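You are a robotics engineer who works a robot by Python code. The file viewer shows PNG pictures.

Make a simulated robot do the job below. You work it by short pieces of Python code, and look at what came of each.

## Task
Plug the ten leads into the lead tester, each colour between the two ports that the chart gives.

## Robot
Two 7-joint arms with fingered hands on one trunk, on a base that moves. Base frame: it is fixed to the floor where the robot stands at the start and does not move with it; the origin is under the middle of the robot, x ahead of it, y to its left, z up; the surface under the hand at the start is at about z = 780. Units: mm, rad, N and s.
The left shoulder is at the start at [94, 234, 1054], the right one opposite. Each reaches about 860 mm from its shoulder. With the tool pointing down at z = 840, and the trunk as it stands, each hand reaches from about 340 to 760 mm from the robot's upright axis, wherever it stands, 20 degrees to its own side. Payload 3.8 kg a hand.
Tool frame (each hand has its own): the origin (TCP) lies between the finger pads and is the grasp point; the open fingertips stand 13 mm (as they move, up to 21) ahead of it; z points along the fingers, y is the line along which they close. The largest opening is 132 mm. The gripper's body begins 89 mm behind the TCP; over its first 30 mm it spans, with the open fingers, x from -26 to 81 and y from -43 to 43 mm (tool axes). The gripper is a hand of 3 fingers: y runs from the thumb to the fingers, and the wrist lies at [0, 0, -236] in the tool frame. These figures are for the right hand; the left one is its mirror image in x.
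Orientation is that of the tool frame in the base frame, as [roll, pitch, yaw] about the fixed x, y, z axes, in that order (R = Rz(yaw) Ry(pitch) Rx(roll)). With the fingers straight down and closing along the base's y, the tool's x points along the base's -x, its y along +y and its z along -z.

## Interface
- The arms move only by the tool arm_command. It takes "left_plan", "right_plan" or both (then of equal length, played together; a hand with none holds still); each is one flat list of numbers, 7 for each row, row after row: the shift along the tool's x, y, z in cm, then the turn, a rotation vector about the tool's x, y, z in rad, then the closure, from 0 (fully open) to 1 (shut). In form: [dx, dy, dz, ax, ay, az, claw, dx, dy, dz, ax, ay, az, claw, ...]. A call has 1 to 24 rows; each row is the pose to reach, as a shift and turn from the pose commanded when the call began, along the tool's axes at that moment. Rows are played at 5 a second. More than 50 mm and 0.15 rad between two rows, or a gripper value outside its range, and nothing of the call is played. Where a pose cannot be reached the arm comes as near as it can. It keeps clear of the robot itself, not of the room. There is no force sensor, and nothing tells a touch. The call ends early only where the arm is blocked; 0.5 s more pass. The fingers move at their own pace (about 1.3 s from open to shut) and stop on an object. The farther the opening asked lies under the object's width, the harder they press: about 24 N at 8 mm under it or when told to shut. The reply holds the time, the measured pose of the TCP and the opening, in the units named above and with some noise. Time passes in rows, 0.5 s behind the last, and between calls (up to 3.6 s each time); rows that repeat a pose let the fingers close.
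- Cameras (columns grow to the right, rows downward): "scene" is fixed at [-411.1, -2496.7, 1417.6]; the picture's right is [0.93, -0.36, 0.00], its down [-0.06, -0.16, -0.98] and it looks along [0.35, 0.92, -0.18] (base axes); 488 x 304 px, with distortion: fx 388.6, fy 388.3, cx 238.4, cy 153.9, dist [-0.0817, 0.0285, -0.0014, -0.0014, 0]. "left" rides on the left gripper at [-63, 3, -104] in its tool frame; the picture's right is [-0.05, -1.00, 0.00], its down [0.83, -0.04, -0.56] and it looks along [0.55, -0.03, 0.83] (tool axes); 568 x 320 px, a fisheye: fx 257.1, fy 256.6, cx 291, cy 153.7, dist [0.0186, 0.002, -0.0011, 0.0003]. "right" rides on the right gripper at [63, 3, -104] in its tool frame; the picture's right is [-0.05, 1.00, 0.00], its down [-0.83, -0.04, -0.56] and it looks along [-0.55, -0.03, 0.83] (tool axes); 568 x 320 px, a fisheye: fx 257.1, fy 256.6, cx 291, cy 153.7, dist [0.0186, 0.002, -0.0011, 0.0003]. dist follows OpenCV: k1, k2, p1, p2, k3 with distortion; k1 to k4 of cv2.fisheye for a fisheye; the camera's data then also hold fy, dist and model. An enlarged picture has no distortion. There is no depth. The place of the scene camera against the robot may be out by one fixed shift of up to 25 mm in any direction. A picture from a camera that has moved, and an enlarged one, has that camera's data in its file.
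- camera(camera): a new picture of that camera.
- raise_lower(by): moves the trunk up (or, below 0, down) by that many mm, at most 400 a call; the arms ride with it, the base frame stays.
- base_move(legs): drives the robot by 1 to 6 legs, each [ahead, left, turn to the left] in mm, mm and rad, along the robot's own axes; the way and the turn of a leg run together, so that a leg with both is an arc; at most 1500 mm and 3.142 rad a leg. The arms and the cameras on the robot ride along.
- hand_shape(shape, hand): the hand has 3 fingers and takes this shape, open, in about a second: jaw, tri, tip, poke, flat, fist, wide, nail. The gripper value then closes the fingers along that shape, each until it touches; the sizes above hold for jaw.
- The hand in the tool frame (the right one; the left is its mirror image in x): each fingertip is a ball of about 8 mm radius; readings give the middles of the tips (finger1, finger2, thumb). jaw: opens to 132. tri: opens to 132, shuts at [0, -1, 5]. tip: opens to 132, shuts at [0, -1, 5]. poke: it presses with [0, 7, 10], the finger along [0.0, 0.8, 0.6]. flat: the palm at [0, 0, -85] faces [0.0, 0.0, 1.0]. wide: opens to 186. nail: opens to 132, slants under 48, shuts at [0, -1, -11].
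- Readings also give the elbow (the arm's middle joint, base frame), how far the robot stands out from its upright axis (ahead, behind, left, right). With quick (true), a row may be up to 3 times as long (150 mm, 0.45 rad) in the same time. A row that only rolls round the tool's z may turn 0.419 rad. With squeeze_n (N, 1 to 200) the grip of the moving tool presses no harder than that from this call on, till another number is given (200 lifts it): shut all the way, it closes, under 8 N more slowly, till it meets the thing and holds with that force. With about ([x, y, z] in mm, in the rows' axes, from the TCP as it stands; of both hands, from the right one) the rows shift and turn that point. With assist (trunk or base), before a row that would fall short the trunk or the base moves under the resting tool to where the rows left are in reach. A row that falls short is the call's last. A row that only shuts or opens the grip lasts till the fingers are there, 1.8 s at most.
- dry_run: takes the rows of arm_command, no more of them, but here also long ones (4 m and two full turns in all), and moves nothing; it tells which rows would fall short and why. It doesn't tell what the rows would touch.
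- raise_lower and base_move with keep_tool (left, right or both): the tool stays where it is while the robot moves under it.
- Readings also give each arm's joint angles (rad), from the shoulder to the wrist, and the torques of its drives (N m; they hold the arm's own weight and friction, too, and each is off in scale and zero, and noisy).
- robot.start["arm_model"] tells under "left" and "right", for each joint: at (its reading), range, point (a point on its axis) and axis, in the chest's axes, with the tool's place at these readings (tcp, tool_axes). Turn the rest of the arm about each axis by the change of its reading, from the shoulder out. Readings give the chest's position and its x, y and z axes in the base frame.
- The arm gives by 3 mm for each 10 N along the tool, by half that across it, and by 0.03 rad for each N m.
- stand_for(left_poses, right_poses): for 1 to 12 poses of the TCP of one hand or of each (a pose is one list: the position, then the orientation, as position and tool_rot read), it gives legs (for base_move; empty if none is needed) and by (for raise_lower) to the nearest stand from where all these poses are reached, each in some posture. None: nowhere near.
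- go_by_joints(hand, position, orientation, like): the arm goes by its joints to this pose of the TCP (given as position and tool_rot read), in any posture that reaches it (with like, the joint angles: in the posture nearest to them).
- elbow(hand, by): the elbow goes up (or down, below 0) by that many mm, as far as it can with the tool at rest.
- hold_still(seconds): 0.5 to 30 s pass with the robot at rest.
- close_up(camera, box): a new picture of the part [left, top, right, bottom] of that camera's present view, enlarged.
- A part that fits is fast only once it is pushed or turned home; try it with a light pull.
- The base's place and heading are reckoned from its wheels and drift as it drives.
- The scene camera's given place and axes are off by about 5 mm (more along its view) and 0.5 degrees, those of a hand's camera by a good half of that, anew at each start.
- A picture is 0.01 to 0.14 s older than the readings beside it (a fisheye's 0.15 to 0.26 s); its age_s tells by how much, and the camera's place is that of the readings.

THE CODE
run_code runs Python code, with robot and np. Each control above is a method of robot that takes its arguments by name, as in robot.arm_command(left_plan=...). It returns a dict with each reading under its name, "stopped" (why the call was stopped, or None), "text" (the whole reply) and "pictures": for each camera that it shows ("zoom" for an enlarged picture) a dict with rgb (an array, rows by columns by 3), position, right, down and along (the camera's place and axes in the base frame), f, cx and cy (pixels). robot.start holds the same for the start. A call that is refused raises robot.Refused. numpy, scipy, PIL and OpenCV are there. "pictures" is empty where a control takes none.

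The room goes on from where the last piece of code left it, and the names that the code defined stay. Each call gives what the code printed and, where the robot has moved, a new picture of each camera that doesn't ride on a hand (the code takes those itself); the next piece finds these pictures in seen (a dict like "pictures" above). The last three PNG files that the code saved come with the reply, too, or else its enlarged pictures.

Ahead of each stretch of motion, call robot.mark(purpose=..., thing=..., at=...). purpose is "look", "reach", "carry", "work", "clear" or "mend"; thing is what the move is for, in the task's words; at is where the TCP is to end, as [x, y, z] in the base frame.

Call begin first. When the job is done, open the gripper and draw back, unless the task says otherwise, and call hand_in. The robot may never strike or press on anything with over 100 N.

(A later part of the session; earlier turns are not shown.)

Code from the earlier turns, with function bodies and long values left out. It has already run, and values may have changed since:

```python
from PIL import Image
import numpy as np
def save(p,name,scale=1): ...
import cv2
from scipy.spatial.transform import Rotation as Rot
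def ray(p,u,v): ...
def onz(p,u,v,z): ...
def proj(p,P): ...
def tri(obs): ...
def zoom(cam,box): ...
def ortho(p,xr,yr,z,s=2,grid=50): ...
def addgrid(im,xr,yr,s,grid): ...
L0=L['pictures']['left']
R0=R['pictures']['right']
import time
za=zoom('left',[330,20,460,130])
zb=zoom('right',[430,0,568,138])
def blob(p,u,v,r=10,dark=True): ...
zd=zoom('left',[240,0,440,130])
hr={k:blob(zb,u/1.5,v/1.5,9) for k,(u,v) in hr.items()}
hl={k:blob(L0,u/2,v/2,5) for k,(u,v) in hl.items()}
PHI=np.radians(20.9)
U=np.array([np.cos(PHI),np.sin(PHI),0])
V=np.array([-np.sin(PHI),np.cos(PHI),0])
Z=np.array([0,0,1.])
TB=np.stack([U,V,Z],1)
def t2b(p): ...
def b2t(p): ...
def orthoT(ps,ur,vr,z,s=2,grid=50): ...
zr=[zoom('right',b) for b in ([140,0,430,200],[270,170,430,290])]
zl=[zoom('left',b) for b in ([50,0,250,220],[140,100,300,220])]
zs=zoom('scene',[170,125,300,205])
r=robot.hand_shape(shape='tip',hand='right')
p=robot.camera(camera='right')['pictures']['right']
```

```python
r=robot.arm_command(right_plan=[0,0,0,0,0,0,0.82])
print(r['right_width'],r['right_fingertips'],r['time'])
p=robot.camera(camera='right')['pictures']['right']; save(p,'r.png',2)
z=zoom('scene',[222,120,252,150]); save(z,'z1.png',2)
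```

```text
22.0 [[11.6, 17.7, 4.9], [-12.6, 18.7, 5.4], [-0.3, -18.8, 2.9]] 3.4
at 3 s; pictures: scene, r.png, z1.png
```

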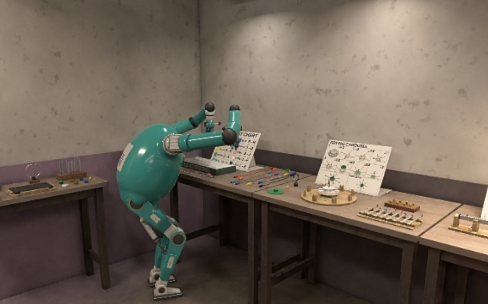

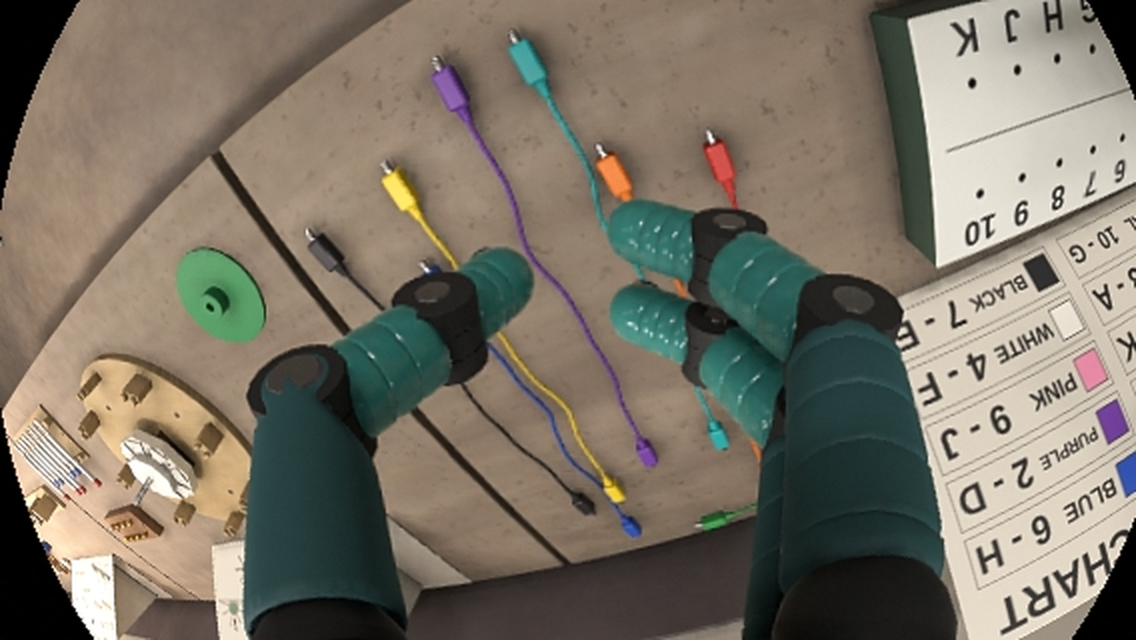

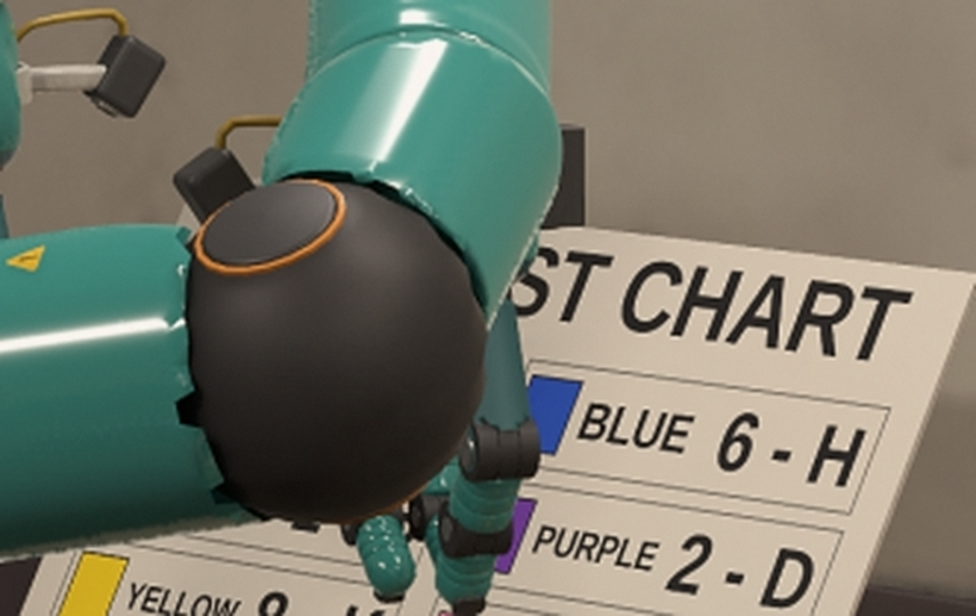

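```python
def rpy2R(r): return Rot.from_euler('xyz',r).as_matrix()
def pose(r,h='right'): return np.array(r[h+'_position'],float),rpy2R(r[h+'_tool_rot'])
P,Rm=pose(r)
def onplane(p,u,v,P0,n):
    d=ray(p,u,v);o=np.array(p['position']);return o+d*((P0-o)@n)/(d@n)
for nm,(u,v),x in [('f1 dip',(735,222),21),('f1 pip',(853,297),23),('th dip',(432,291),9),('th pip',(290,378),11),('f2dip',(715,318),-3),('f1tip',(641,232),12),('f2tip',(637,310),-12),('thtip',(503,279),0)]:
    print(nm,np.round(Rm.T@(onplane(p,u/2,v/2,P+Rm[:,0]*x,Rm[:,0])-P),1))
zf=zoom('right',[150,70,450,240]); save(zf,'z1.png',2)
zs=zoom('scene',[228,170,262,192]); save(zs,'z2.png',2)
zw=zoom('left',[415,90,465,130]); save(zw,'z3.png',1.5)
AM=robot.start['arm_model']
def fk(h,q):
    m=AM[h];R=np.eye(3);t=np.zeros(3);pts=[];ax=[]
    for i in range(7):
        a=R@np.array(m['axis'][i]);a/=np.linalg.norm(a);pt=R@np.array(m['point'][i])+t
        pts.append(pt);ax.append(a)
        Ri=Rot.from_rotvec(a*(q[i]-m['at'][i])).as_matrix();R=Ri@R;t=Ri@(t-pt)+pt
    return R@np.array(m['tcp'])+t,R@np.array(m['tool_axes']).T,np.array(pts),np.array(ax)
def chest(r): return np.array(r['chest position']),np.array(r['chest axes']).T
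c,Cr=chest(r);tp,tR,pts,ax=fk('right',r['right_joint angles'])
print(Cr@tp+c,np.round(Cr@tR,3),np.round(pts@Cr.T+c))
```

```text
f1 dip [ 21.   29.9 -16.6]
f1 pip [ 23.   40.  -47.1]
th dip [  9.  -30.8 -17.5]
th pip [ 11.  -49.4 -46.7]
f2dip [ -3.   28.5 -14.3]
f1tip [12.  13.2 -1.1]
f2tip [-12.   12.9   3.4]
thtip [  0.  -19.6   1.4]
[ 463.46422578 -206.53919742 1002.30963888] [[-1.     0.001  0.003]
 [ 0.001  1.    -0.001]
 [-0.003 -0.001 -1.   ]] [[  64. -174. 1039.]
 [  94. -234. 1053.]
 [ 162. -303. 1064.]
 [ 337. -442. 1104.]
 [ 394. -376. 1152.]
 [ 463. -206. 1239.]
 [ 463. -206. 1184.]]
at 3 s; pictures: z1.png, z2.png, z3.png
```

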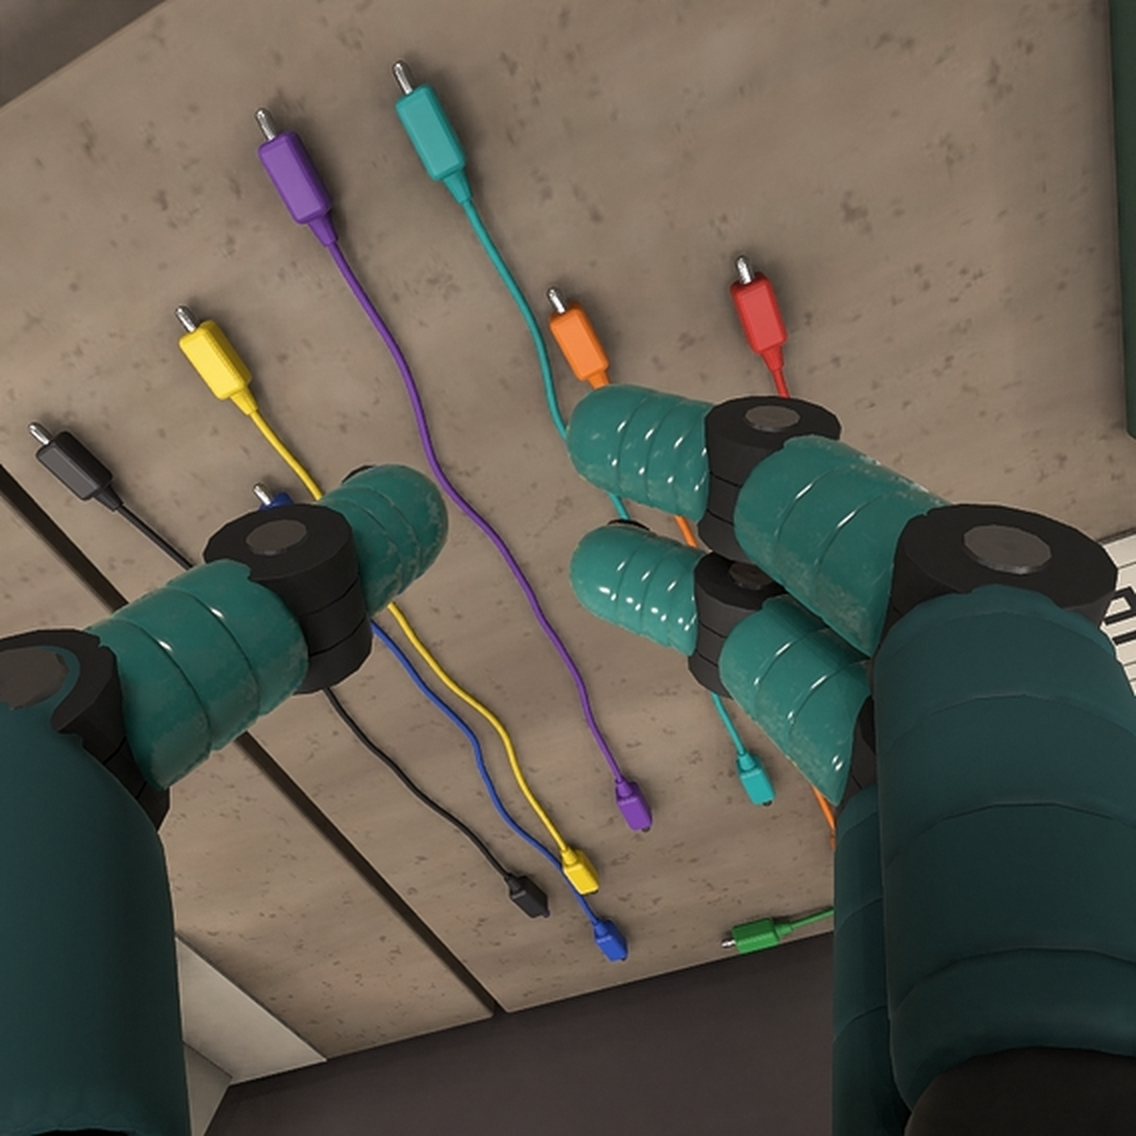

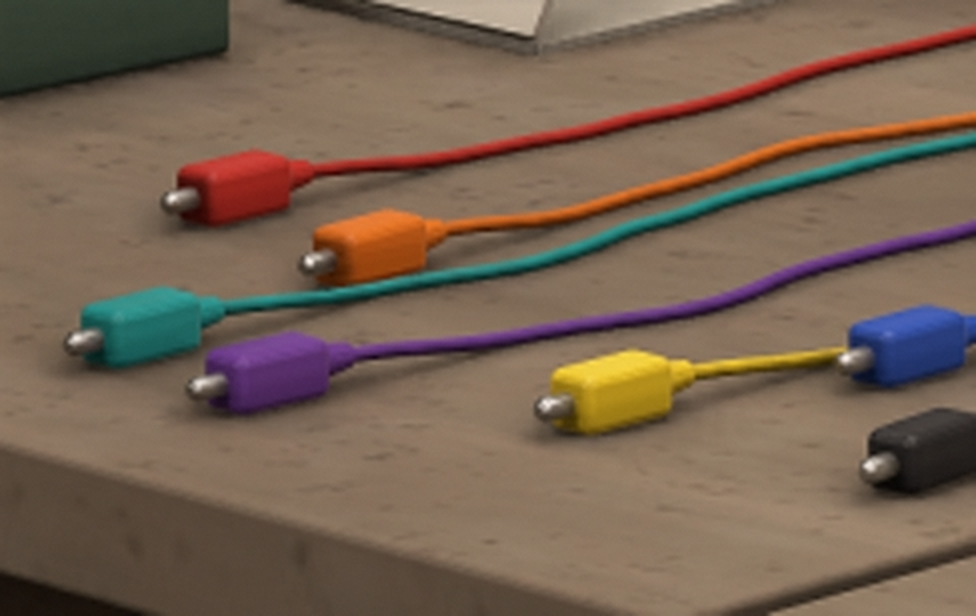

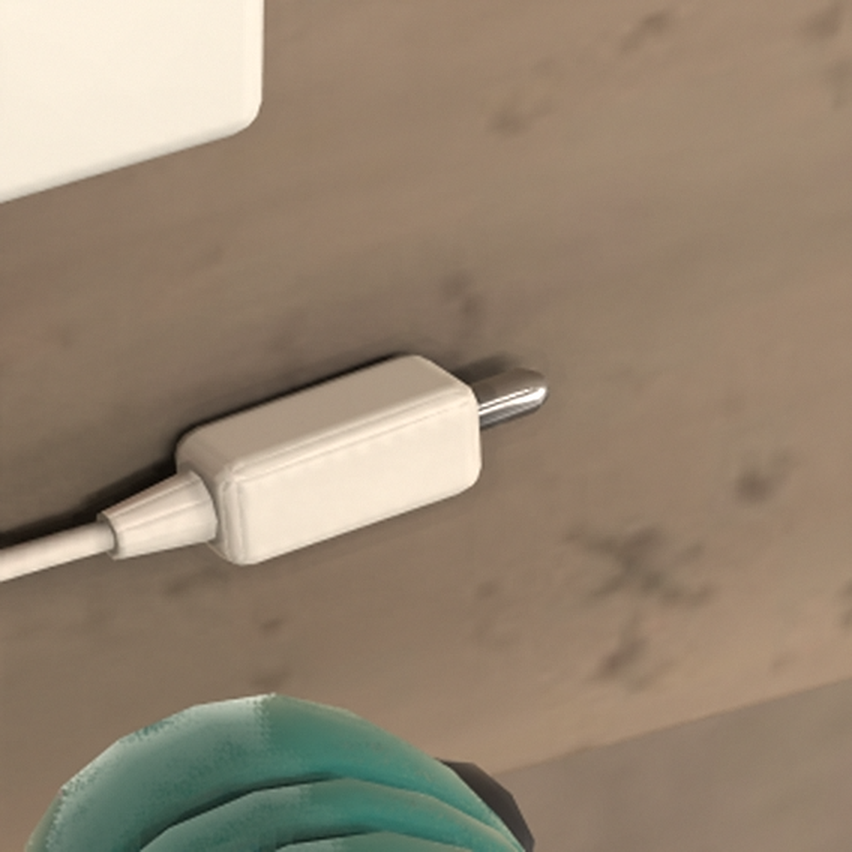

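```python
from scipy.optimize import least_squares
LIM=np.array(AM['right']['range'])
def _rod(a,t):
    K=np.array([[0,-a[2],a[1]],[a[2],0,-a[0]],[-a[1],a[0],0]]);return np.eye(3)+np.sin(t)*K+(1-np.cos(t))*K@K
_AM={h:dict(ax=np.array(AM[h]['axis'])/np.linalg.norm(AM[h]['axis'],axis=1)[:,None],pt=np.array(AM[h]['point']),at=np.array(AM[h]['at']),tcp=np.array(AM[h]['tcp']),R=Rot.from_matrix(np.array(AM[h]['tool_axes']).T).as_matrix()) for h in AM}
def fk(h,q):
    m=_AM[h];R=np.eye(3);t=np.zeros(3);pts=np.zeros((7,3));ax=np.zeros((7,3))
    for i in range(7):
        a=R@m['ax'][i];pt=R@m['pt'][i]+t;pts[i]=pt;ax[i]=a
        Ri=_rod(a,q[i]-m['at'][i]);R=Ri@R;t=Ri@(t-pt)+pt
    return R@m['tcp']+t,R@m['R'],pts,ax
def logR(R):
    w=np.array([R[2,1]-R[1,2],R[0,2]-R[2,0],R[1,0]-R[0,1]])/2;s=np.linalg.norm(w);c=(np.trace(R)-1)/2
    if s<1e-6 and c<0: return Rot.from_matrix(R).as_rotvec()
    return w*(np.arctan2(s,c)/s if s>1e-9 else 1)
def ik(h,P,R,q0,ch,it=60,null=0.15):
    c,C=ch;Pc=C.T@(P-c);Rc=C.T@R;q=np.array(q0,float);mid=LIM.mean(1);half=(LIM[:,1]-LIM[:,0])/2
    for k in range(it):
        p,Rr,pts,ax=fk(h,q);e=np.r_[(Pc-p)/300,logR(Rc@Rr.T)]
        J=np.vstack([np.cross(ax,p-pts).T/300,ax.T])
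        s=(q-mid)/half; W=1/(1+30*s**12)
        JW=J*W;Ji=JW.T@np.linalg.inv(JW@J.T+1e-4*np.eye(6))
        g=-(s**7)*null if k<it-8 else np.zeros(7)
        dq=Ji@e+(np.eye(7)-Ji@J)@g
        n=np.abs(dq).max(); 
        if n>0.3: dq*=0.3/n
        q=np.clip(q+dq,LIM[:,0],LIM[:,1])
    p,Rr,pts,ax=fk(h,q)
    err=np.linalg.norm(Pc-p)+300*np.linalg.norm(logR(Rc@Rr.T))
    return q,err,np.minimum(q-LIM[:,0],LIM[:,1]-q).min(),pts@C.T+c
PSI=np.radians(24.); CP=np.array([-6.,-0.3,4.])
def graspR(a,t,th,psi=None,h='right'):
    psi=PSI if psi is None else psi
    a=np.array(a,float);a/=np.linalg.norm(a);t=np.array(t,float);t-=a*(a@t);t/=np.linalg.norm(t)
    z=np.cos(th)*a-np.sin(th)*t;m=np.sin(th)*a+np.cos(th)*t
    if h=='right':
        n=np.cross(m,z);x=np.cos(psi)*m+np.sin(psi)*n
    else:
        n=np.cross(z,m);x=-(np.cos(psi)*m+np.sin(psi)*n)
    return np.stack([x,np.cross(z,x),z],1)
def chestT(ub,vb,hd,dz=0):   # in table frame
    Rz=Rot.from_euler('z',hd).as_matrix();return Rz@np.array([47,0,1048.7+dz])+np.array([ub,vb,0]),Rz@Cr
TH=np.radians(36)
def pp(c,a,t,th=TH): R=graspR(a,t,th);return np.array(c,float)-R@CP,R
def dirv(deg): return np.array([np.cos(np.radians(deg)),np.sin(np.radians(deg)),0])
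tests={'farRed':pp([780,-278,789],dirv(0),Z),'farBlue':pp([785,-490,789],dirv(0),Z),'nearRed':pp([435,-290,789],dirv(180),Z),'nearPur':pp([322,-427,789],dirv(180),Z),'nearBlk':pp([380,-575,789],dirv(185),Z),
'i1':pp([499,270,860],-Z,dirv(-100)),'iA':pp([417,270,860],-Z,dirv(-100)),'i5':pp([499,97,860],-Z,dirv(-100)),'iK':pp([417,-119,860],-Z,dirv(-100)),'tr0':pp([450,-40,838],dirv(-90),Z),'tr1':pp([450,-330,789],dirv(-90),Z),'white':pp([303,-180,789],dirv(-90),Z)}
seeds=[np.array(r['right_joint angles']),np.array([1.0,0.8,-0.3,1.5,0,0.3,0]),np.array([1.2,1.0,-0.5,1.5,1.2,-1.0,0]),np.array([1.2,1.0,-0.5,1.5,-1.2,1.0,0.])]
def best(P,R,ch,h='right'):
    o=[ik(h,P,R,s,ch) for s in seeds]; o=[x for x in o if x[1]<2]
    return sorted(o,key=lambda x:-x[2])
t0=time.time()
for st in [(0,0,-20.9),(40,0,0),(40,100,15)]:
    print('stand',st);ch=chestT(st[0],st[1],np.radians(st[2]))
    for k,(P_,R_) in tests.items():
        o=best(P_,R_,ch)
        print(' ',k,' | '.join(f"{np.round(x[0],1)} m{x[2]:.2f} el{np.round(x[3][3])}" for x in o[:1]))
print(time.time()-t0)
```

```text
stand (0, 0, -20.9)
  farRed [ 2.   0.4 -1.6  0.8 -2.1  0.5 -1.1] m0.73 el[ 311. -350. 1017.]
  farBlue 
  nearRed 
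  nearPur [ 2.2  0.8 -2.3  1.2 -0.8  1.9  1.3] m0.15 el[ 264. -441. 1100.]
  nearBlk 
  i1 [ 2.4 -0.2 -1.5  0.7 -1.   0.9  0.6] m0.18 el[ 295. -110. 1081.]
  iA [ 2.4 -0.1 -1.5  1.2 -1.3  0.7  1.1] m0.34 el[ 309. -154. 1111.]
  i5 [ 2.   0.3 -1.1  1.4 -1.6  1.1  0.8] m0.69 el[ 322. -300. 1012.]
  iK [ 1.6  0.8 -0.8  2.  -1.5  1.3  0.8] m0.54 el[ 213. -482.  958.]
  tr0 [ 2.5 -0.4 -2.1  0.6 -1.2  1.9  0.5] m0.01 el[ 268.  -64. 1080.]
  tr1 [ 2.4  0.4 -2.1  1.6 -1.6  1.7  0.8] m0.33 el[ 313. -318. 1130.]
  white [ 2.5  0.1 -2.   1.9 -1.2  1.6  1.3] m0.37 el[ 307. -188. 1158.]
stand (40, 0, 0)
  farRed [ 1.1  0.7 -0.1  1.6  0.3 -1.1  1.6] m0.86 el[ 329. -378.  829.]
  farBlue [ 1.   1.  -0.1  1.2  0.9 -0.8  1.2] m1.19 el[ 298. -473.  896.]
  nearRed [ 2.1  1.1 -2.1  1.4 -0.7  1.8  1.6] m0.24 el[ 406. -403. 1104.]
  nearPur [ 2.1  1.6 -2.1  1.8 -1.   1.8  1.5] m0.23 el[ 289. -512. 1114.]
  nearBlk [ 2.   1.4 -2.2  1.1 -1.1  1.9  0.9] m0.14 el[ 327. -491. 1094.]
  i1 [ 2.   0.3 -1.2  1.5  1.3 -1.1 -1.8] m0.71 el[ 450. -170. 1020.]
  iA [ 2.   0.3 -1.2  1.7 -2.   1.1  1.7] m0.70 el[ 449. -166. 1023.]
  i5 [ 1.6  0.7 -0.9  2.  -1.8  1.3  1.3] m0.54 el[ 429. -326.  955.]
  iK [ 0.9  1.2 -0.2  2.4  1.6 -1.4 -2.2] m0.08 el[ 272. -504.  923.]
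  tr0 [ 2.6  0.1 -2.1  1.4 -1.   1.7  1. ] m0.26 el[ 391.  -72. 1174.]
  tr1 [ 2.3  0.9 -2.2  2.1 -1.6  1.7  1.2] m0.27 el[ 423. -350. 1144.]
  white [ 2.4  0.4 -2.   2.2 -1.2  1.6  1.7] m0.27 el[ 438. -159. 1142.]
stand (40, 100, 15)
  farRed [ 0.5  1.   0.3  1.7  0.6 -1.   1.6] m0.82 el[ 309. -352.  861.]
  farBlue [ 0.7  1.   0.7  1.   1.  -1.   0.6] m0.99 el[ 337. -346.  877.]
  nearRed [ 2.   1.7 -2.1  1.5 -0.9  1.8  1.4] m0.20 el[ 391. -351. 1110.]
  nearPur [-0.   2.1 -0.6  1.6 -0.8  1.5  1. ] m0.43 el[ 335. -363. 1166.]
  nearBlk [ 1.4  1.7 -2.   0.7 -1.1  1.8  0.5] m0.23 el[ 373. -372. 1057.]
  i1 [ 1.6  0.8 -0.9  2.1 -1.9  1.3  1.5] m0.44 el[ 498. -159.  963.]
  iA [ 1.6  0.8 -1.   2.3 -2.   1.3  1.8] m0.21 el[ 503. -141.  972.]
  i5 [ 1.   1.2 -0.3  2.3 -1.7  1.3  1.2] m0.18 el[ 412. -317.  939.]
  iK [-0.6  1.3  1.1  2.4 -1.2  1.1  0.4] m0.10 el[ 155. -443. 1044.]
  tr0 [ 2.5  0.7 -2.2  2.1 -1.2  1.7  1.4] m0.29 el[ 486.  -64. 1188.]
  tr1 [ 0.8 -0.2  0.8  2.4  1.9  1.7 -1.4] m0.15 el[262. -19. 738.]
  white 
5.472818374633789
at 3 s; pictures: none, as the robot has not moved
```

```python
zs=zoom('scene',[100,95,260,304])
im=np.asarray(zs['rgb']).astype(np.uint8); im=cv2.resize(im,None,fx=3,fy=3,interpolation=cv2.INTER_CUBIC)
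for x in range(-300,301,100):
    for zz in range(100,1201,100):
        u,v=proj(zs,[x,0,zz])*3+1; cv2.circle(im,(int(u),int(v)),2,(255,255,0),-1)
        if x==0: cv2.putText(im,str(zz),(int(u)+3,int(v)),0,0.4,(255,255,0))
Image.fromarray(im[:,300:1200]).save('z1.png')
# wall / table back edge and chart top corner
S=seen['scene']
zq=zoom('scene',[235,125,310,190]); save(zq,'z2.png',2.4)
```

```text
at 3 s; pictures: z1.png, z2.png
```

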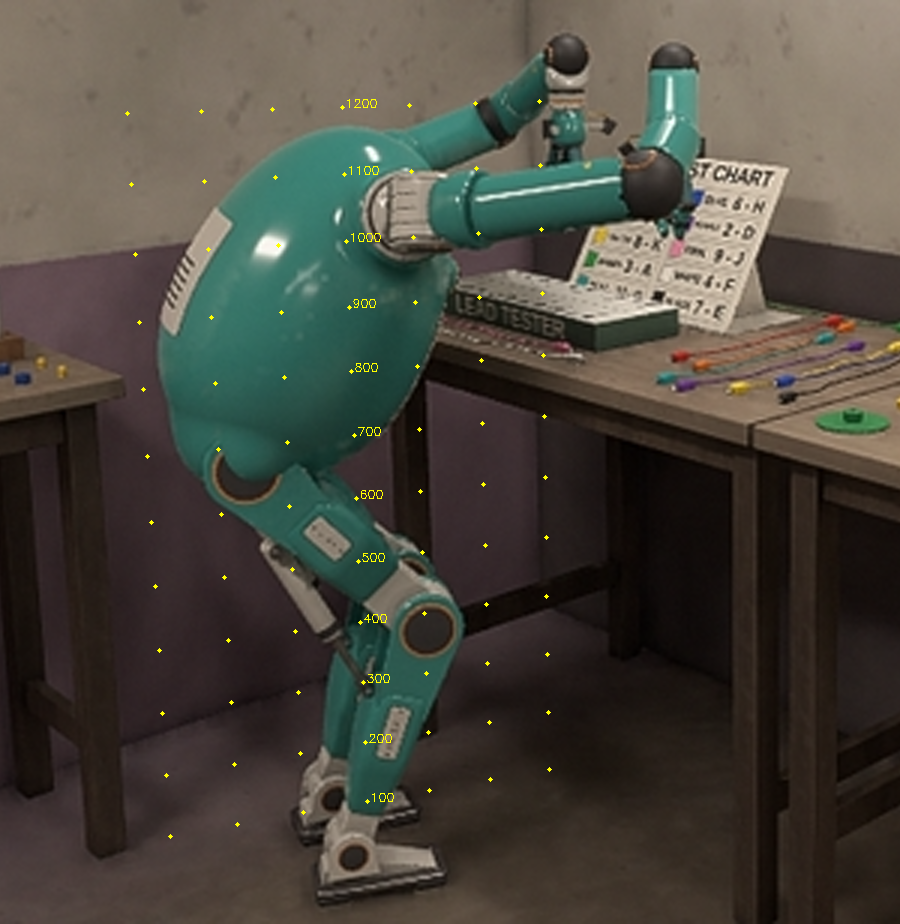

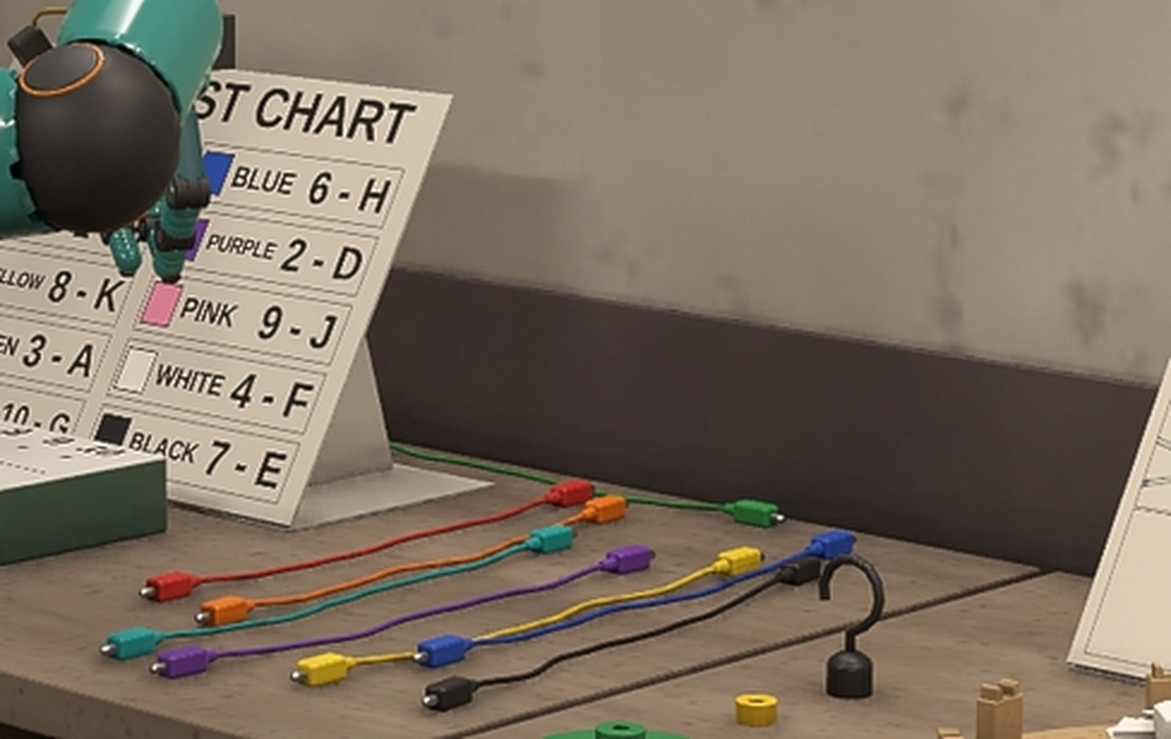

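```python
zc=zoom('right',[420,80,568,320])
X,e=tri([(zq,452/2.4,95/2.4),(zc,716/2,666/2)]);print('chart top right',np.round(b2t(X)),e)
print('chart bottom right',np.round(b2t(onz(zq,290/2.4,526/2.4,781))),'foot back',np.round(b2t(onz(zq,493/2.4,484/2.4,781))))
# dado line
def uz(p,u,v):
    o=b2t(p['position']);d=b2t(ray(p,u,v));return o[[0,2]],d[[0,2]]
for a,b in [((zq,700/2.4,316/2.4),(zc,390/2,514/2))]:
    o1,d1=uz(*a);o2,d2=uz(*b);s=np.linalg.solve(np.stack([d1,-d2],1),o2-o1);print('wall',o1+s[0]*d1)
print('hook',np.round(b2t(onz(zq,850/2.4,690/2.4,781))))
def capd(p0,p1,ch):  # crude clearance to the egg body
    c,C=ch;o=1e9
    for s in np.linspace(0,1,8):
        q=C.T@(p0+(p1-p0)*s-c)-np.array([-10,0,-170]);k=np.linalg.norm(q/np.array([195,195,300]));o=min(o,np.linalg.norm(q)*(1-1/k))
    return o
tests={'nearOr':pp([420,-357,789],dirv(180),Z),'nearPur':pp([322,-427,789],dirv(180),Z),'nearBlk':pp([380,-575,789],dirv(185),Z),'green':pp([760,-400,789],dirv(-70),Z),
'iA-150':pp([417,270,860],-Z,dirv(-150)),'iA-120':pp([417,270,860],-Z,dirv(-120)),'iD-170':pp([417,140,860],-Z,dirv(-170)),'i1':pp([499,270,860],-Z,dirv(-100)),'iK-170':pp([417,-119,860],-Z,dirv(-170)),'i10':pp([499,-119,860],-Z,dirv(-100)),'tr0':pp([450,-40,838],dirv(-90),Z),'tr1':pp([550,-360,789],dirv(-60),Z),'white':pp([303,-180,789],dirv(-90),Z)}
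seeds=[np.array([2.1,.8,-1.6,1.6,-1.4,1.6,1.2]),np.array([2.4,0.1,-2.1,1.6,-1.2,1.7,1.0])]
for st in [(20,20,0),(0,50,0),(20,80,8),(30,50,-8)]:
    print('stand',st);ch=chestT(st[0],st[1],np.radians(st[2]))
    for k,(P_,R_) in tests.items():
        o=best(P_,R_,ch)
        print(' ',k,' | '.join(f"{np.round(x[0],1)} m{x[2]:.2f} el{np.round(x[3][3])} body{min(capd(x[3][3],x[3][5],ch),capd(x[3][5],P_,ch)):.0f}" for x in o[:1]))
```

```text
chart top right [ 711. -220. 1060.] [np.float64(9.3), np.float64(9.3)]
chart bottom right [ 657. -129.  781.] foot back [ 850. -127.  781.]
wall [736.99989072 948.48728692]
hook [ 605. -646.  781.]
stand (20, 20, 0)
  nearOr [ 2.1  1.2 -2.2  1.3 -0.8  1.8  1.4] m0.17 el[ 369. -408. 1103.] body396
  nearPur [ 2.1  1.6 -2.1  1.6 -1.   1.8  1.4] m0.21 el[ 280. -486. 1114.] body382
  nearBlk [ 1.9  1.3 -2.2  0.9 -1.1  1.9  0.8] m0.12 el[ 328. -456. 1076.] body405
  green [ 2.   0.8 -1.9  0.8 -2.1  1.4 -0.1] m0.65 el[ 427. -296. 1040.] body349
  iA-150 [ 2.   0.1 -1.2  1.7 -2.3  1.7  2.6] m0.33 el[ 404.  -78. 1008.] body149
  iA-120 [ 2.1  0.3 -1.3  1.8 -2.1  1.2  2.2] m0.68 el[ 430. -144. 1057.] body180
  iD-170 [ 1.9  0.3 -1.2  2.1 -2.3  2.   3. ] m0.01 el[ 424. -140.  998.] body101
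  i1 [ 2.   0.4 -1.3  1.5 -1.7  1.   1.3] m0.79 el[ 435. -170. 1043.] body270
  iK-170 
  i10 [ 1.7  1.5 -1.1  2.1 -1.2  0.9  0.6] m0.44 el[ 283. -490. 1080.] body340
  tr0 [ 2.6  0.2 -2.2  1.4 -1.   1.7  1. ] m0.26 el[ 381.  -69. 1173.] body227
  tr1 [ 2.1  1.2 -2.1  2.1 -2.3  1.7  0.5] m0.34 el[ 363. -412. 1116.] body316
  white [ 2.4  0.4 -2.1  2.3 -1.2  1.6  1.7] m0.26 el[ 423. -167. 1144.] body115
stand (0, 50, 0)
  nearOr [ 2.1  1.1 -2.3  1.1 -0.8  1.9  1.3] m0.12 el[ 358. -368. 1094.] body392
  nearPur [ 2.1  1.5 -2.2  1.5 -1.   1.8  1.3] m0.18 el[ 272. -448. 1111.] body412
  nearBlk [ 1.8  1.2 -2.3  0.4 -1.1  2.   0.5] m0.05 el[ 336. -399. 1025.] body391
  green [ 1.9  0.7 -1.8  0.5 -2.1  1.2 -0.2] m0.47 el[ 410. -245. 1017.] body336
  iA-150 [ 2.   0.2 -1.2  1.8 -2.3  1.7  2.6] m0.34 el[ 397.  -81. 1007.] body156
  iA-120 [ 2.1  0.4 -1.3  1.9 -2.1  1.2  2.1] m0.63 el[ 416. -148. 1058.] body191
  iD-170 [ 1.9  0.4 -1.2  2.2 -2.3  2.   2.9] m0.04 el[ 411. -148.  998.] body111
  i1 [ 2.   0.5 -1.2  1.5 -1.7  1.   1.2] m0.87 el[ 417. -167. 1040.] body285
  iK-170 
  i10 [ 1.7  1.5 -1.2  2.  -1.1  0.9  0.4] m0.54 el[ 256. -463. 1083.] body369
  tr0 [ 2.5  0.2 -2.2  1.5 -1.1  1.7  1. ] m0.27 el[ 374.  -66. 1174.] body245
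  tr1 [ 2.1  1.3 -2.   2.  -2.3  1.6  0.4] m0.40 el[ 329. -400. 1109.] body346
  white [ 2.4  0.6 -2.1  2.3 -1.3  1.6  1.6] m0.23 el[ 406. -176. 1145.] body138
stand (20, 80, 8)
  nearOr [ 2.   1.5 -2.2  1.3 -0.9  1.9  1.3] m0.16 el[ 365. -372. 1104.] body411
  nearPur [ 1.9  1.8 -2.1  1.6 -1.1  1.8  1.3] m0.17 el[ 273. -431. 1113.] body413
  nearBlk [ 1.7  1.5 -2.2  0.6 -1.1  1.9  0.5] m0.15 el[ 353. -389. 1047.] body406
  green [ 1.9  1.1 -1.9  1.  -2.2  1.3 -0. ] m0.70 el[ 433. -288. 1058.] body389
  iA-150 [ 1.9  0.4 -1.2  2.1 -2.3  1.8  2.7] m0.20 el[453. -51. 999.] body126
  iA-120 [ 1.9  0.6 -1.2  2.2 -2.2  1.3  2.2] m0.36 el[ 468. -129. 1029.] body163
  iD-170 
  i1 [ 1.9  0.8 -1.3  1.8 -1.8  1.   1.4] m0.67 el[ 468. -173. 1046.] body288
  iK-170 
  i10 [ 1.6  1.9 -1.3  2.1 -0.9  0.8  0.2] m0.38 el[ 246. -436. 1133.] body360
  tr0 [ 2.5  0.5 -2.2  1.8 -1.1  1.7  1.2] m0.29 el[ 434.  -67. 1188.] body259
  tr1 [ 1.9  1.6 -1.9  2.2 -2.5  1.6  0.4] m0.32 el[ 328. -401. 1107.] body344
  white [ 2.3  0.7 -2.2  2.5 -1.4  1.6  1.8] m0.01 el[ 460. -152. 1132.] body123
stand (30, 50, -8)
  nearOr [ 2.1  1.  -2.3  1.1 -0.8  1.9  1.3] m0.13 el[ 359. -372. 1094.] body377
  nearPur [ 2.1  1.4 -2.2  1.5 -1.   1.8  1.3] m0.19 el[ 274. -455. 1113.] body404
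  nearBlk [ 1.9  1.1 -2.3  0.5 -1.1  2.   0.6] m0.05 el[ 331. -411. 1034.] body383
  green [ 2.   0.5 -1.9  0.4 -2.1  1.2 -0.3] m0.40 el[ 408. -241. 1011.] body308
  iA-150 [ 2.   0.  -1.2  1.8 -2.3  1.6  2.6] m0.36 el[ 392.  -84. 1011.] body127
  iA-120 [ 2.2  0.3 -1.4  1.8 -2.   1.1  2.2] m0.67 el[ 410. -148. 1080.] body162
  iD-170 [ 1.9  0.2 -1.2  2.1 -2.3  2.   2.9] m0.05 el[ 406. -150.  998.] body82
  i1 [ 2.2  0.3 -1.5  1.5 -1.5  0.8  1.2] m0.73 el[ 412. -164. 1086.] body254
  iK-170 
  i10 [ 1.7  1.4 -1.1  2.  -1.2  1.   0.5] m0.54 el[ 261. -471. 1063.] body342
  tr0 [ 2.6  0.1 -2.1  1.4 -1.   1.7  0.9] m0.27 el[ 365.  -64. 1173.] body208
  tr1 [ 2.2  1.1 -2.   2.  -2.3  1.6  0.5] m0.40 el[ 334. -400. 1113.] body321
  white [ 2.4  0.4 -2.1  2.2 -1.3  1.6  1.6] m0.27 el[ 400. -172. 1151.] body108
at 3 s; pictures: 030_zoom.png
```

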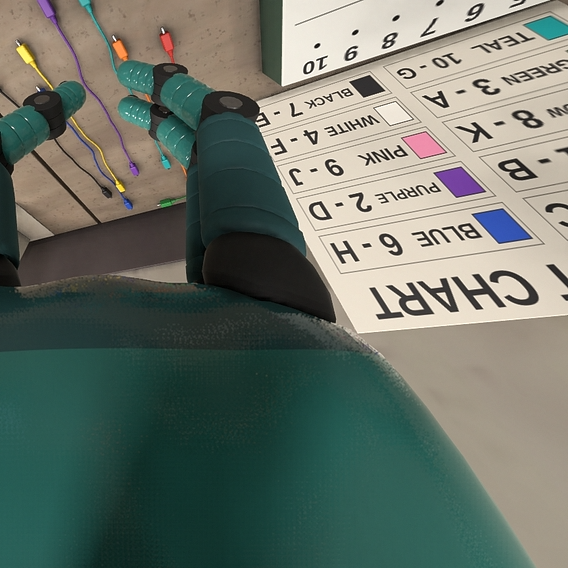

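```python
zs=zoom('scene',[205,125,270,175])
# scene camera offset from known points
obs=[(zq,168/2.4,586/2.4,[429,-290,788]),(zq,133/2.4,641/2.4,[321,-377,788]),(zq,449/2.4,692/2.4,[374,-575,788]),(zq,574/2.4,493/2.4,[786,-278,788]),(zq,833/2.4,544/2.4,[795,-490,788]),(zq,165/2.4,459/2.4,[549,-160,829]),(zs,229/2,541/2,[367,-160,829])]
def shifted(p,d): q=dict(p);q['position']=np.array(p['position'])+d;return q
f=lambda d:np.concatenate([(proj(shifted(p,d),t2b(X))-[u,v])/p['f']*2800 for p,u,v,X in obs]+[d*0.1])
s=least_squares(f,np.zeros(3));SD=s.x;print(SD,np.round(s.fun,1))
zq2=shifted(zq,SD)
X,e=tri([(zq2,452/2.4,95/2.4),(zc,716/2,666/2)]);print('chart top right',np.round(b2t(X)),e)
print('chart bottom right',np.round(b2t(onz(zq2,290/2.4,526/2.4,781))),'foot back',np.round(b2t(onz(zq2,493/2.4,484/2.4,781))),'hook',np.round(b2t(onz(zq2,850/2.4,690/2.4,781))))
o1,d1=uz(zq2,700/2.4,316/2.4);o2,d2=uz(zc,390/2,514/2);s=np.linalg.solve(np.stack([d1,-d2],1),o2-o1);print('wall',o1+s[0]*d1)
S2=shifted(seen['scene'],SD)
for uw in (880,950): print('corner',np.round(b2t(onplane(S2,199,100,t2b([uw,0,0]),U))))
print('floor/left wall',np.round(b2t(onz(S2,60,282,0))),np.round(b2t(onz(S2,130,262,0))))
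print('left table corner',np.round(b2t(onz(S2,107,182,780))))
```

```text
[ 20.22381341   9.49981423 -22.44645735] [ 1.  -1.  -2.8  0.3 -1.7  0.6 -2.4  1.3  0.2  2.5  6.3 -2.4  0.1 -1.1
  2.   0.9 -2.2]
chart top right [ 740. -212. 1047.] [np.float64(0.4), np.float64(0.4)]
chart bottom right [ 611. -200.  781.] foot back [ 797. -198.  781.] hook [ 561. -698.  781.]
wall [868.50918696 900.57014837]
corner [ 880.  728. 1255.]
corner [ 950.  823. 1250.]
floor/left wall [-516.  560.    0.] [ 24. 532.   0.]
left table corner [-271.  171.  780.]
at 3 s; pictures: 031_zoom.png
```

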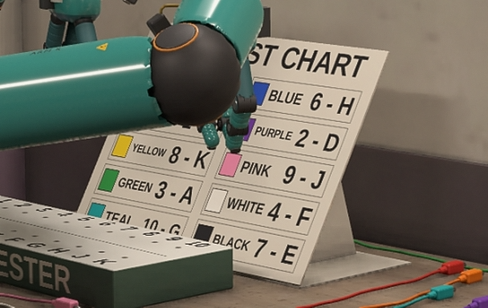

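```python
zw=zoom('scene',[0,150,250,304]); save(zw,'z1.png',2.4)
zl2=zoom('left',[0,60,280,320]); save(zl2,'z2.png',1.6)
```

```text
at 3 s; pictures: z1.png, z2.png
```

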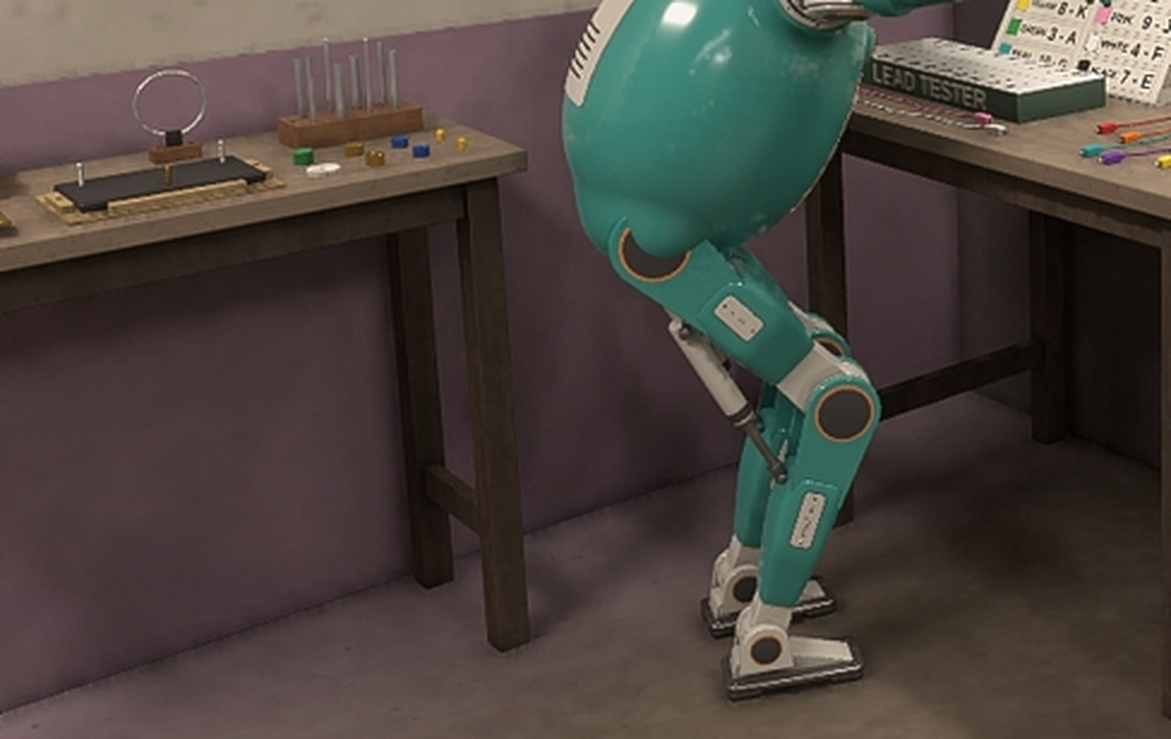

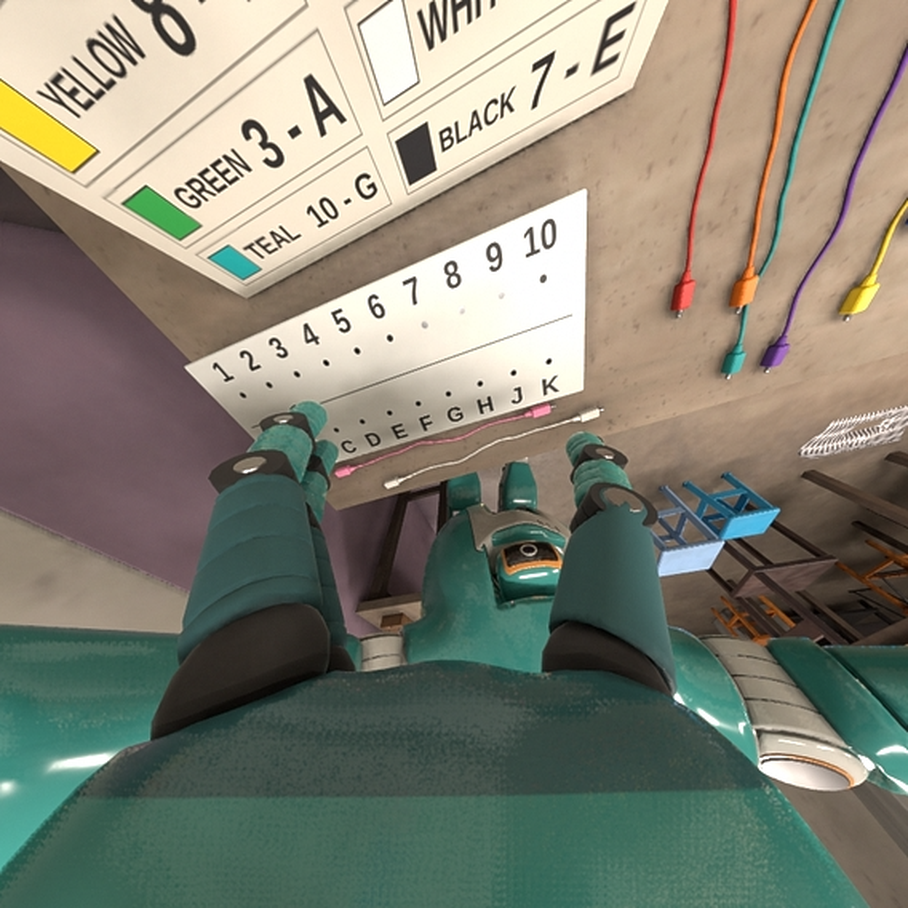

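```python
zw2=shifted(zw,SD)
for uv in [(0,712),(530,533),(965,392)]: print(np.round(b2t(onz(zw2,uv[0]/2.4,uv[1]/2.4,0))))
print('side table',np.round(b2t(onz(zw2,527/2.4,152/2.4,780))),np.round(b2t(onz(zw2,508/2.4,650/2.4,0))))
ch=chestT(20,20,0)
ql=np.array(r['left_joint angles'])
def obsR(az,tilt):  # camera on the side 'az'; hand tilted by 'tilt' towards the opposite side
    d=dirv(az);z=-Z*np.cos(tilt)-d*np.sin(tilt);x=-(d*np.cos(tilt)-Z*np.sin(tilt));return np.stack([x,np.cross(z,x),z],1)
for P_,az,tl in [((390,450,900),100,0),((370,440,900),110,.15),((400,440,880),95,.2),((350,430,900),120,.2)]:
    R_=obsR(az,tl);q,e,m,pts=ik('left',np.array(P_,float),R_,ql,ch);print(np.round(q,2),round(e,1),round(m,2),np.round(pts[3]),np.round(pts[5]),np.round(P_+R_@[-63,3,-104]))
```

```text
[-906.  566.    0.]
[-115.  595.    0.]
[827. 603.   0.]
side table [-258.  172.  780.] [-302.  248.   -0.]
[ 1.28  2.18 -0.81  2.13 -1.14  1.34  0.6 ] 0.0 0.38 [ 112.  546. 1191.] [ 390.  450. 1136.] [ 376.  512. 1004.]
[-0.55  1.62  1.23  2.09 -1.25  1.56  0.83] 0.0 0.42 [  82.  582. 1097.] [ 358.  473. 1134.] [341. 512. 993.]
[-0.38  1.7   0.98  1.96 -1.22  1.51  0.5 ] 0.0 0.5 [ 112.  580. 1096.] [ 396.  487. 1112.] [390. 522. 969.]
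[-0.56  1.52  1.28  2.19 -1.25  1.54  1.02] 0.0 0.32 [  54.  583. 1083.] [ 327.  471. 1132.] [306. 500. 989.]
at 3 s; pictures: none, as the robot has not moved
```

```python
for uv in [(0,510),(190,588)]: print(np.round(b2t(onz(zl2,uv[0]/1.6,uv[1]/1.6,900))))
for uv in [(0,88),(590,10)]: print(np.round(b2t(onz(zw2,uv[0]/2.4,uv[1]/2.4,900))))
def vz(p,u,v):
    o=b2t(p['position']);d=b2t(ray(p,u,v));return o[[1,2]],d[[1,2]]
o1,d1=vz(zw2,590/2.4,10/2.4);o2,d2=vz(zl2,190/1.6,588/1.6);s=np.linalg.solve(np.stack([d1,-d2],1),o2-o1);print('wall',o1+s[0]*d1)
for P_,az,tl in [((520,370,930),85,0),((540,360,930),80,.15),((500,360,960),85,.0)]:
    R_=obsR(az,tl);q,e,m,pts=ik('left',np.array(P_,float),R_,ql,chestT(20,0,0));print(np.round(q,2),round(e,1),round(m,2),np.round(pts[3]),np.round(pts[5]),np.round(P_+R_@[-63,3,-104]))
```

```text
[476. 660. 900.]
[222. 627. 900.]
[-828.  514.  900.]
[ 34. 571. 900.]
wall [699.95075699 876.82560854]
[ 2.26  1.65 -1.6   1.76 -1.27  1.59  0.49] 0.0 0.42 [ 255.  509. 1153.] [ 520.  370. 1166.] [ 523.  433. 1034.]
[ 2.18  1.61 -1.54  1.61 -1.15  1.56  0.3 ] 0.0 0.45 [ 268.  504. 1146.] [ 546.  395. 1164.] [ 551.  437. 1023.]
[ 2.39  1.68 -1.65  1.81 -1.23  1.64  0.54] 0.0 0.36 [ 243.  510. 1165.] [ 500.  360. 1196.] [ 503.  423. 1064.]
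at 3 s; pictures: none, as the robot has not moved
```

```python
robot.mark(purpose='reach',thing='orange lead',at=list(map(float,t2b([420,-357,840]))))
r=robot.base_move(legs=[[18,18,0.365]])
print(r['text'])
zs=zoom('scene',[205,125,270,175]); save(zs,'z1.png',2)
pr=robot.camera(camera='right')['pictures']['right']; save(pr,'r.png',2)
pl=robot.camera(camera='left')['pictures']['left']; save(pl,'l.png',2)
```

```text
time: 5.0
left_position: [347.7, 307.4, 1002.4]
left_tool_rot: [-3.141, 0.001, -2.784]
left_width: 131.9
left_shape: jaw
left_fingertips: [[-12.6, 73.4, 5.2], [12.5, 73.6, 4.8], [0.9, -74.6, 4.5]]
left_joint angles: [1.99, 1.134, -0.775, 2.035, -1.194, 1.984, -0.106]
left_joint torques: [14.33, 3.95, 3.98, -2.08, -0.11, 0.31, 0.07]
left_elbow: [201.8, 532.6, 1107.9]
right_position: [520.0, -12.1, 1002.8]
right_tool_rot: [-3.141, 0.001, -2.782]
right_width: 23.1
right_shape: tip
right_fingertips: [[11.9, 19.0, 5.6], [-11.6, 18.4, 4.9], [-0.1, -21.1, 4.4]]
right_joint angles: [1.937, 1.232, -0.778, 1.88, -1.286, 2.011, 2.758]
right_joint torques: [13.88, 3.65, 7.11, -0.38, 0.0, 0.12, 0.02]
right_elbow: [485.7, -278.2, 1109.2]
trunk travel left (down, up): [-350.0, 132.0]
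robot x, y, heading: [18.0, 18.8, 0.363]
stands out: [510.0, 280.0, 489.0, 517.0]
chest position: [58.3, 35.5, 1050.0]
chest axes: [[0.8189, 0.3059, -0.4857], [-0.3498, 0.9368, 0.0003], [0.4551, 0.1697, 0.8741]]
at 5 s; pictures: scene, z1.png, r.png, l.png
```

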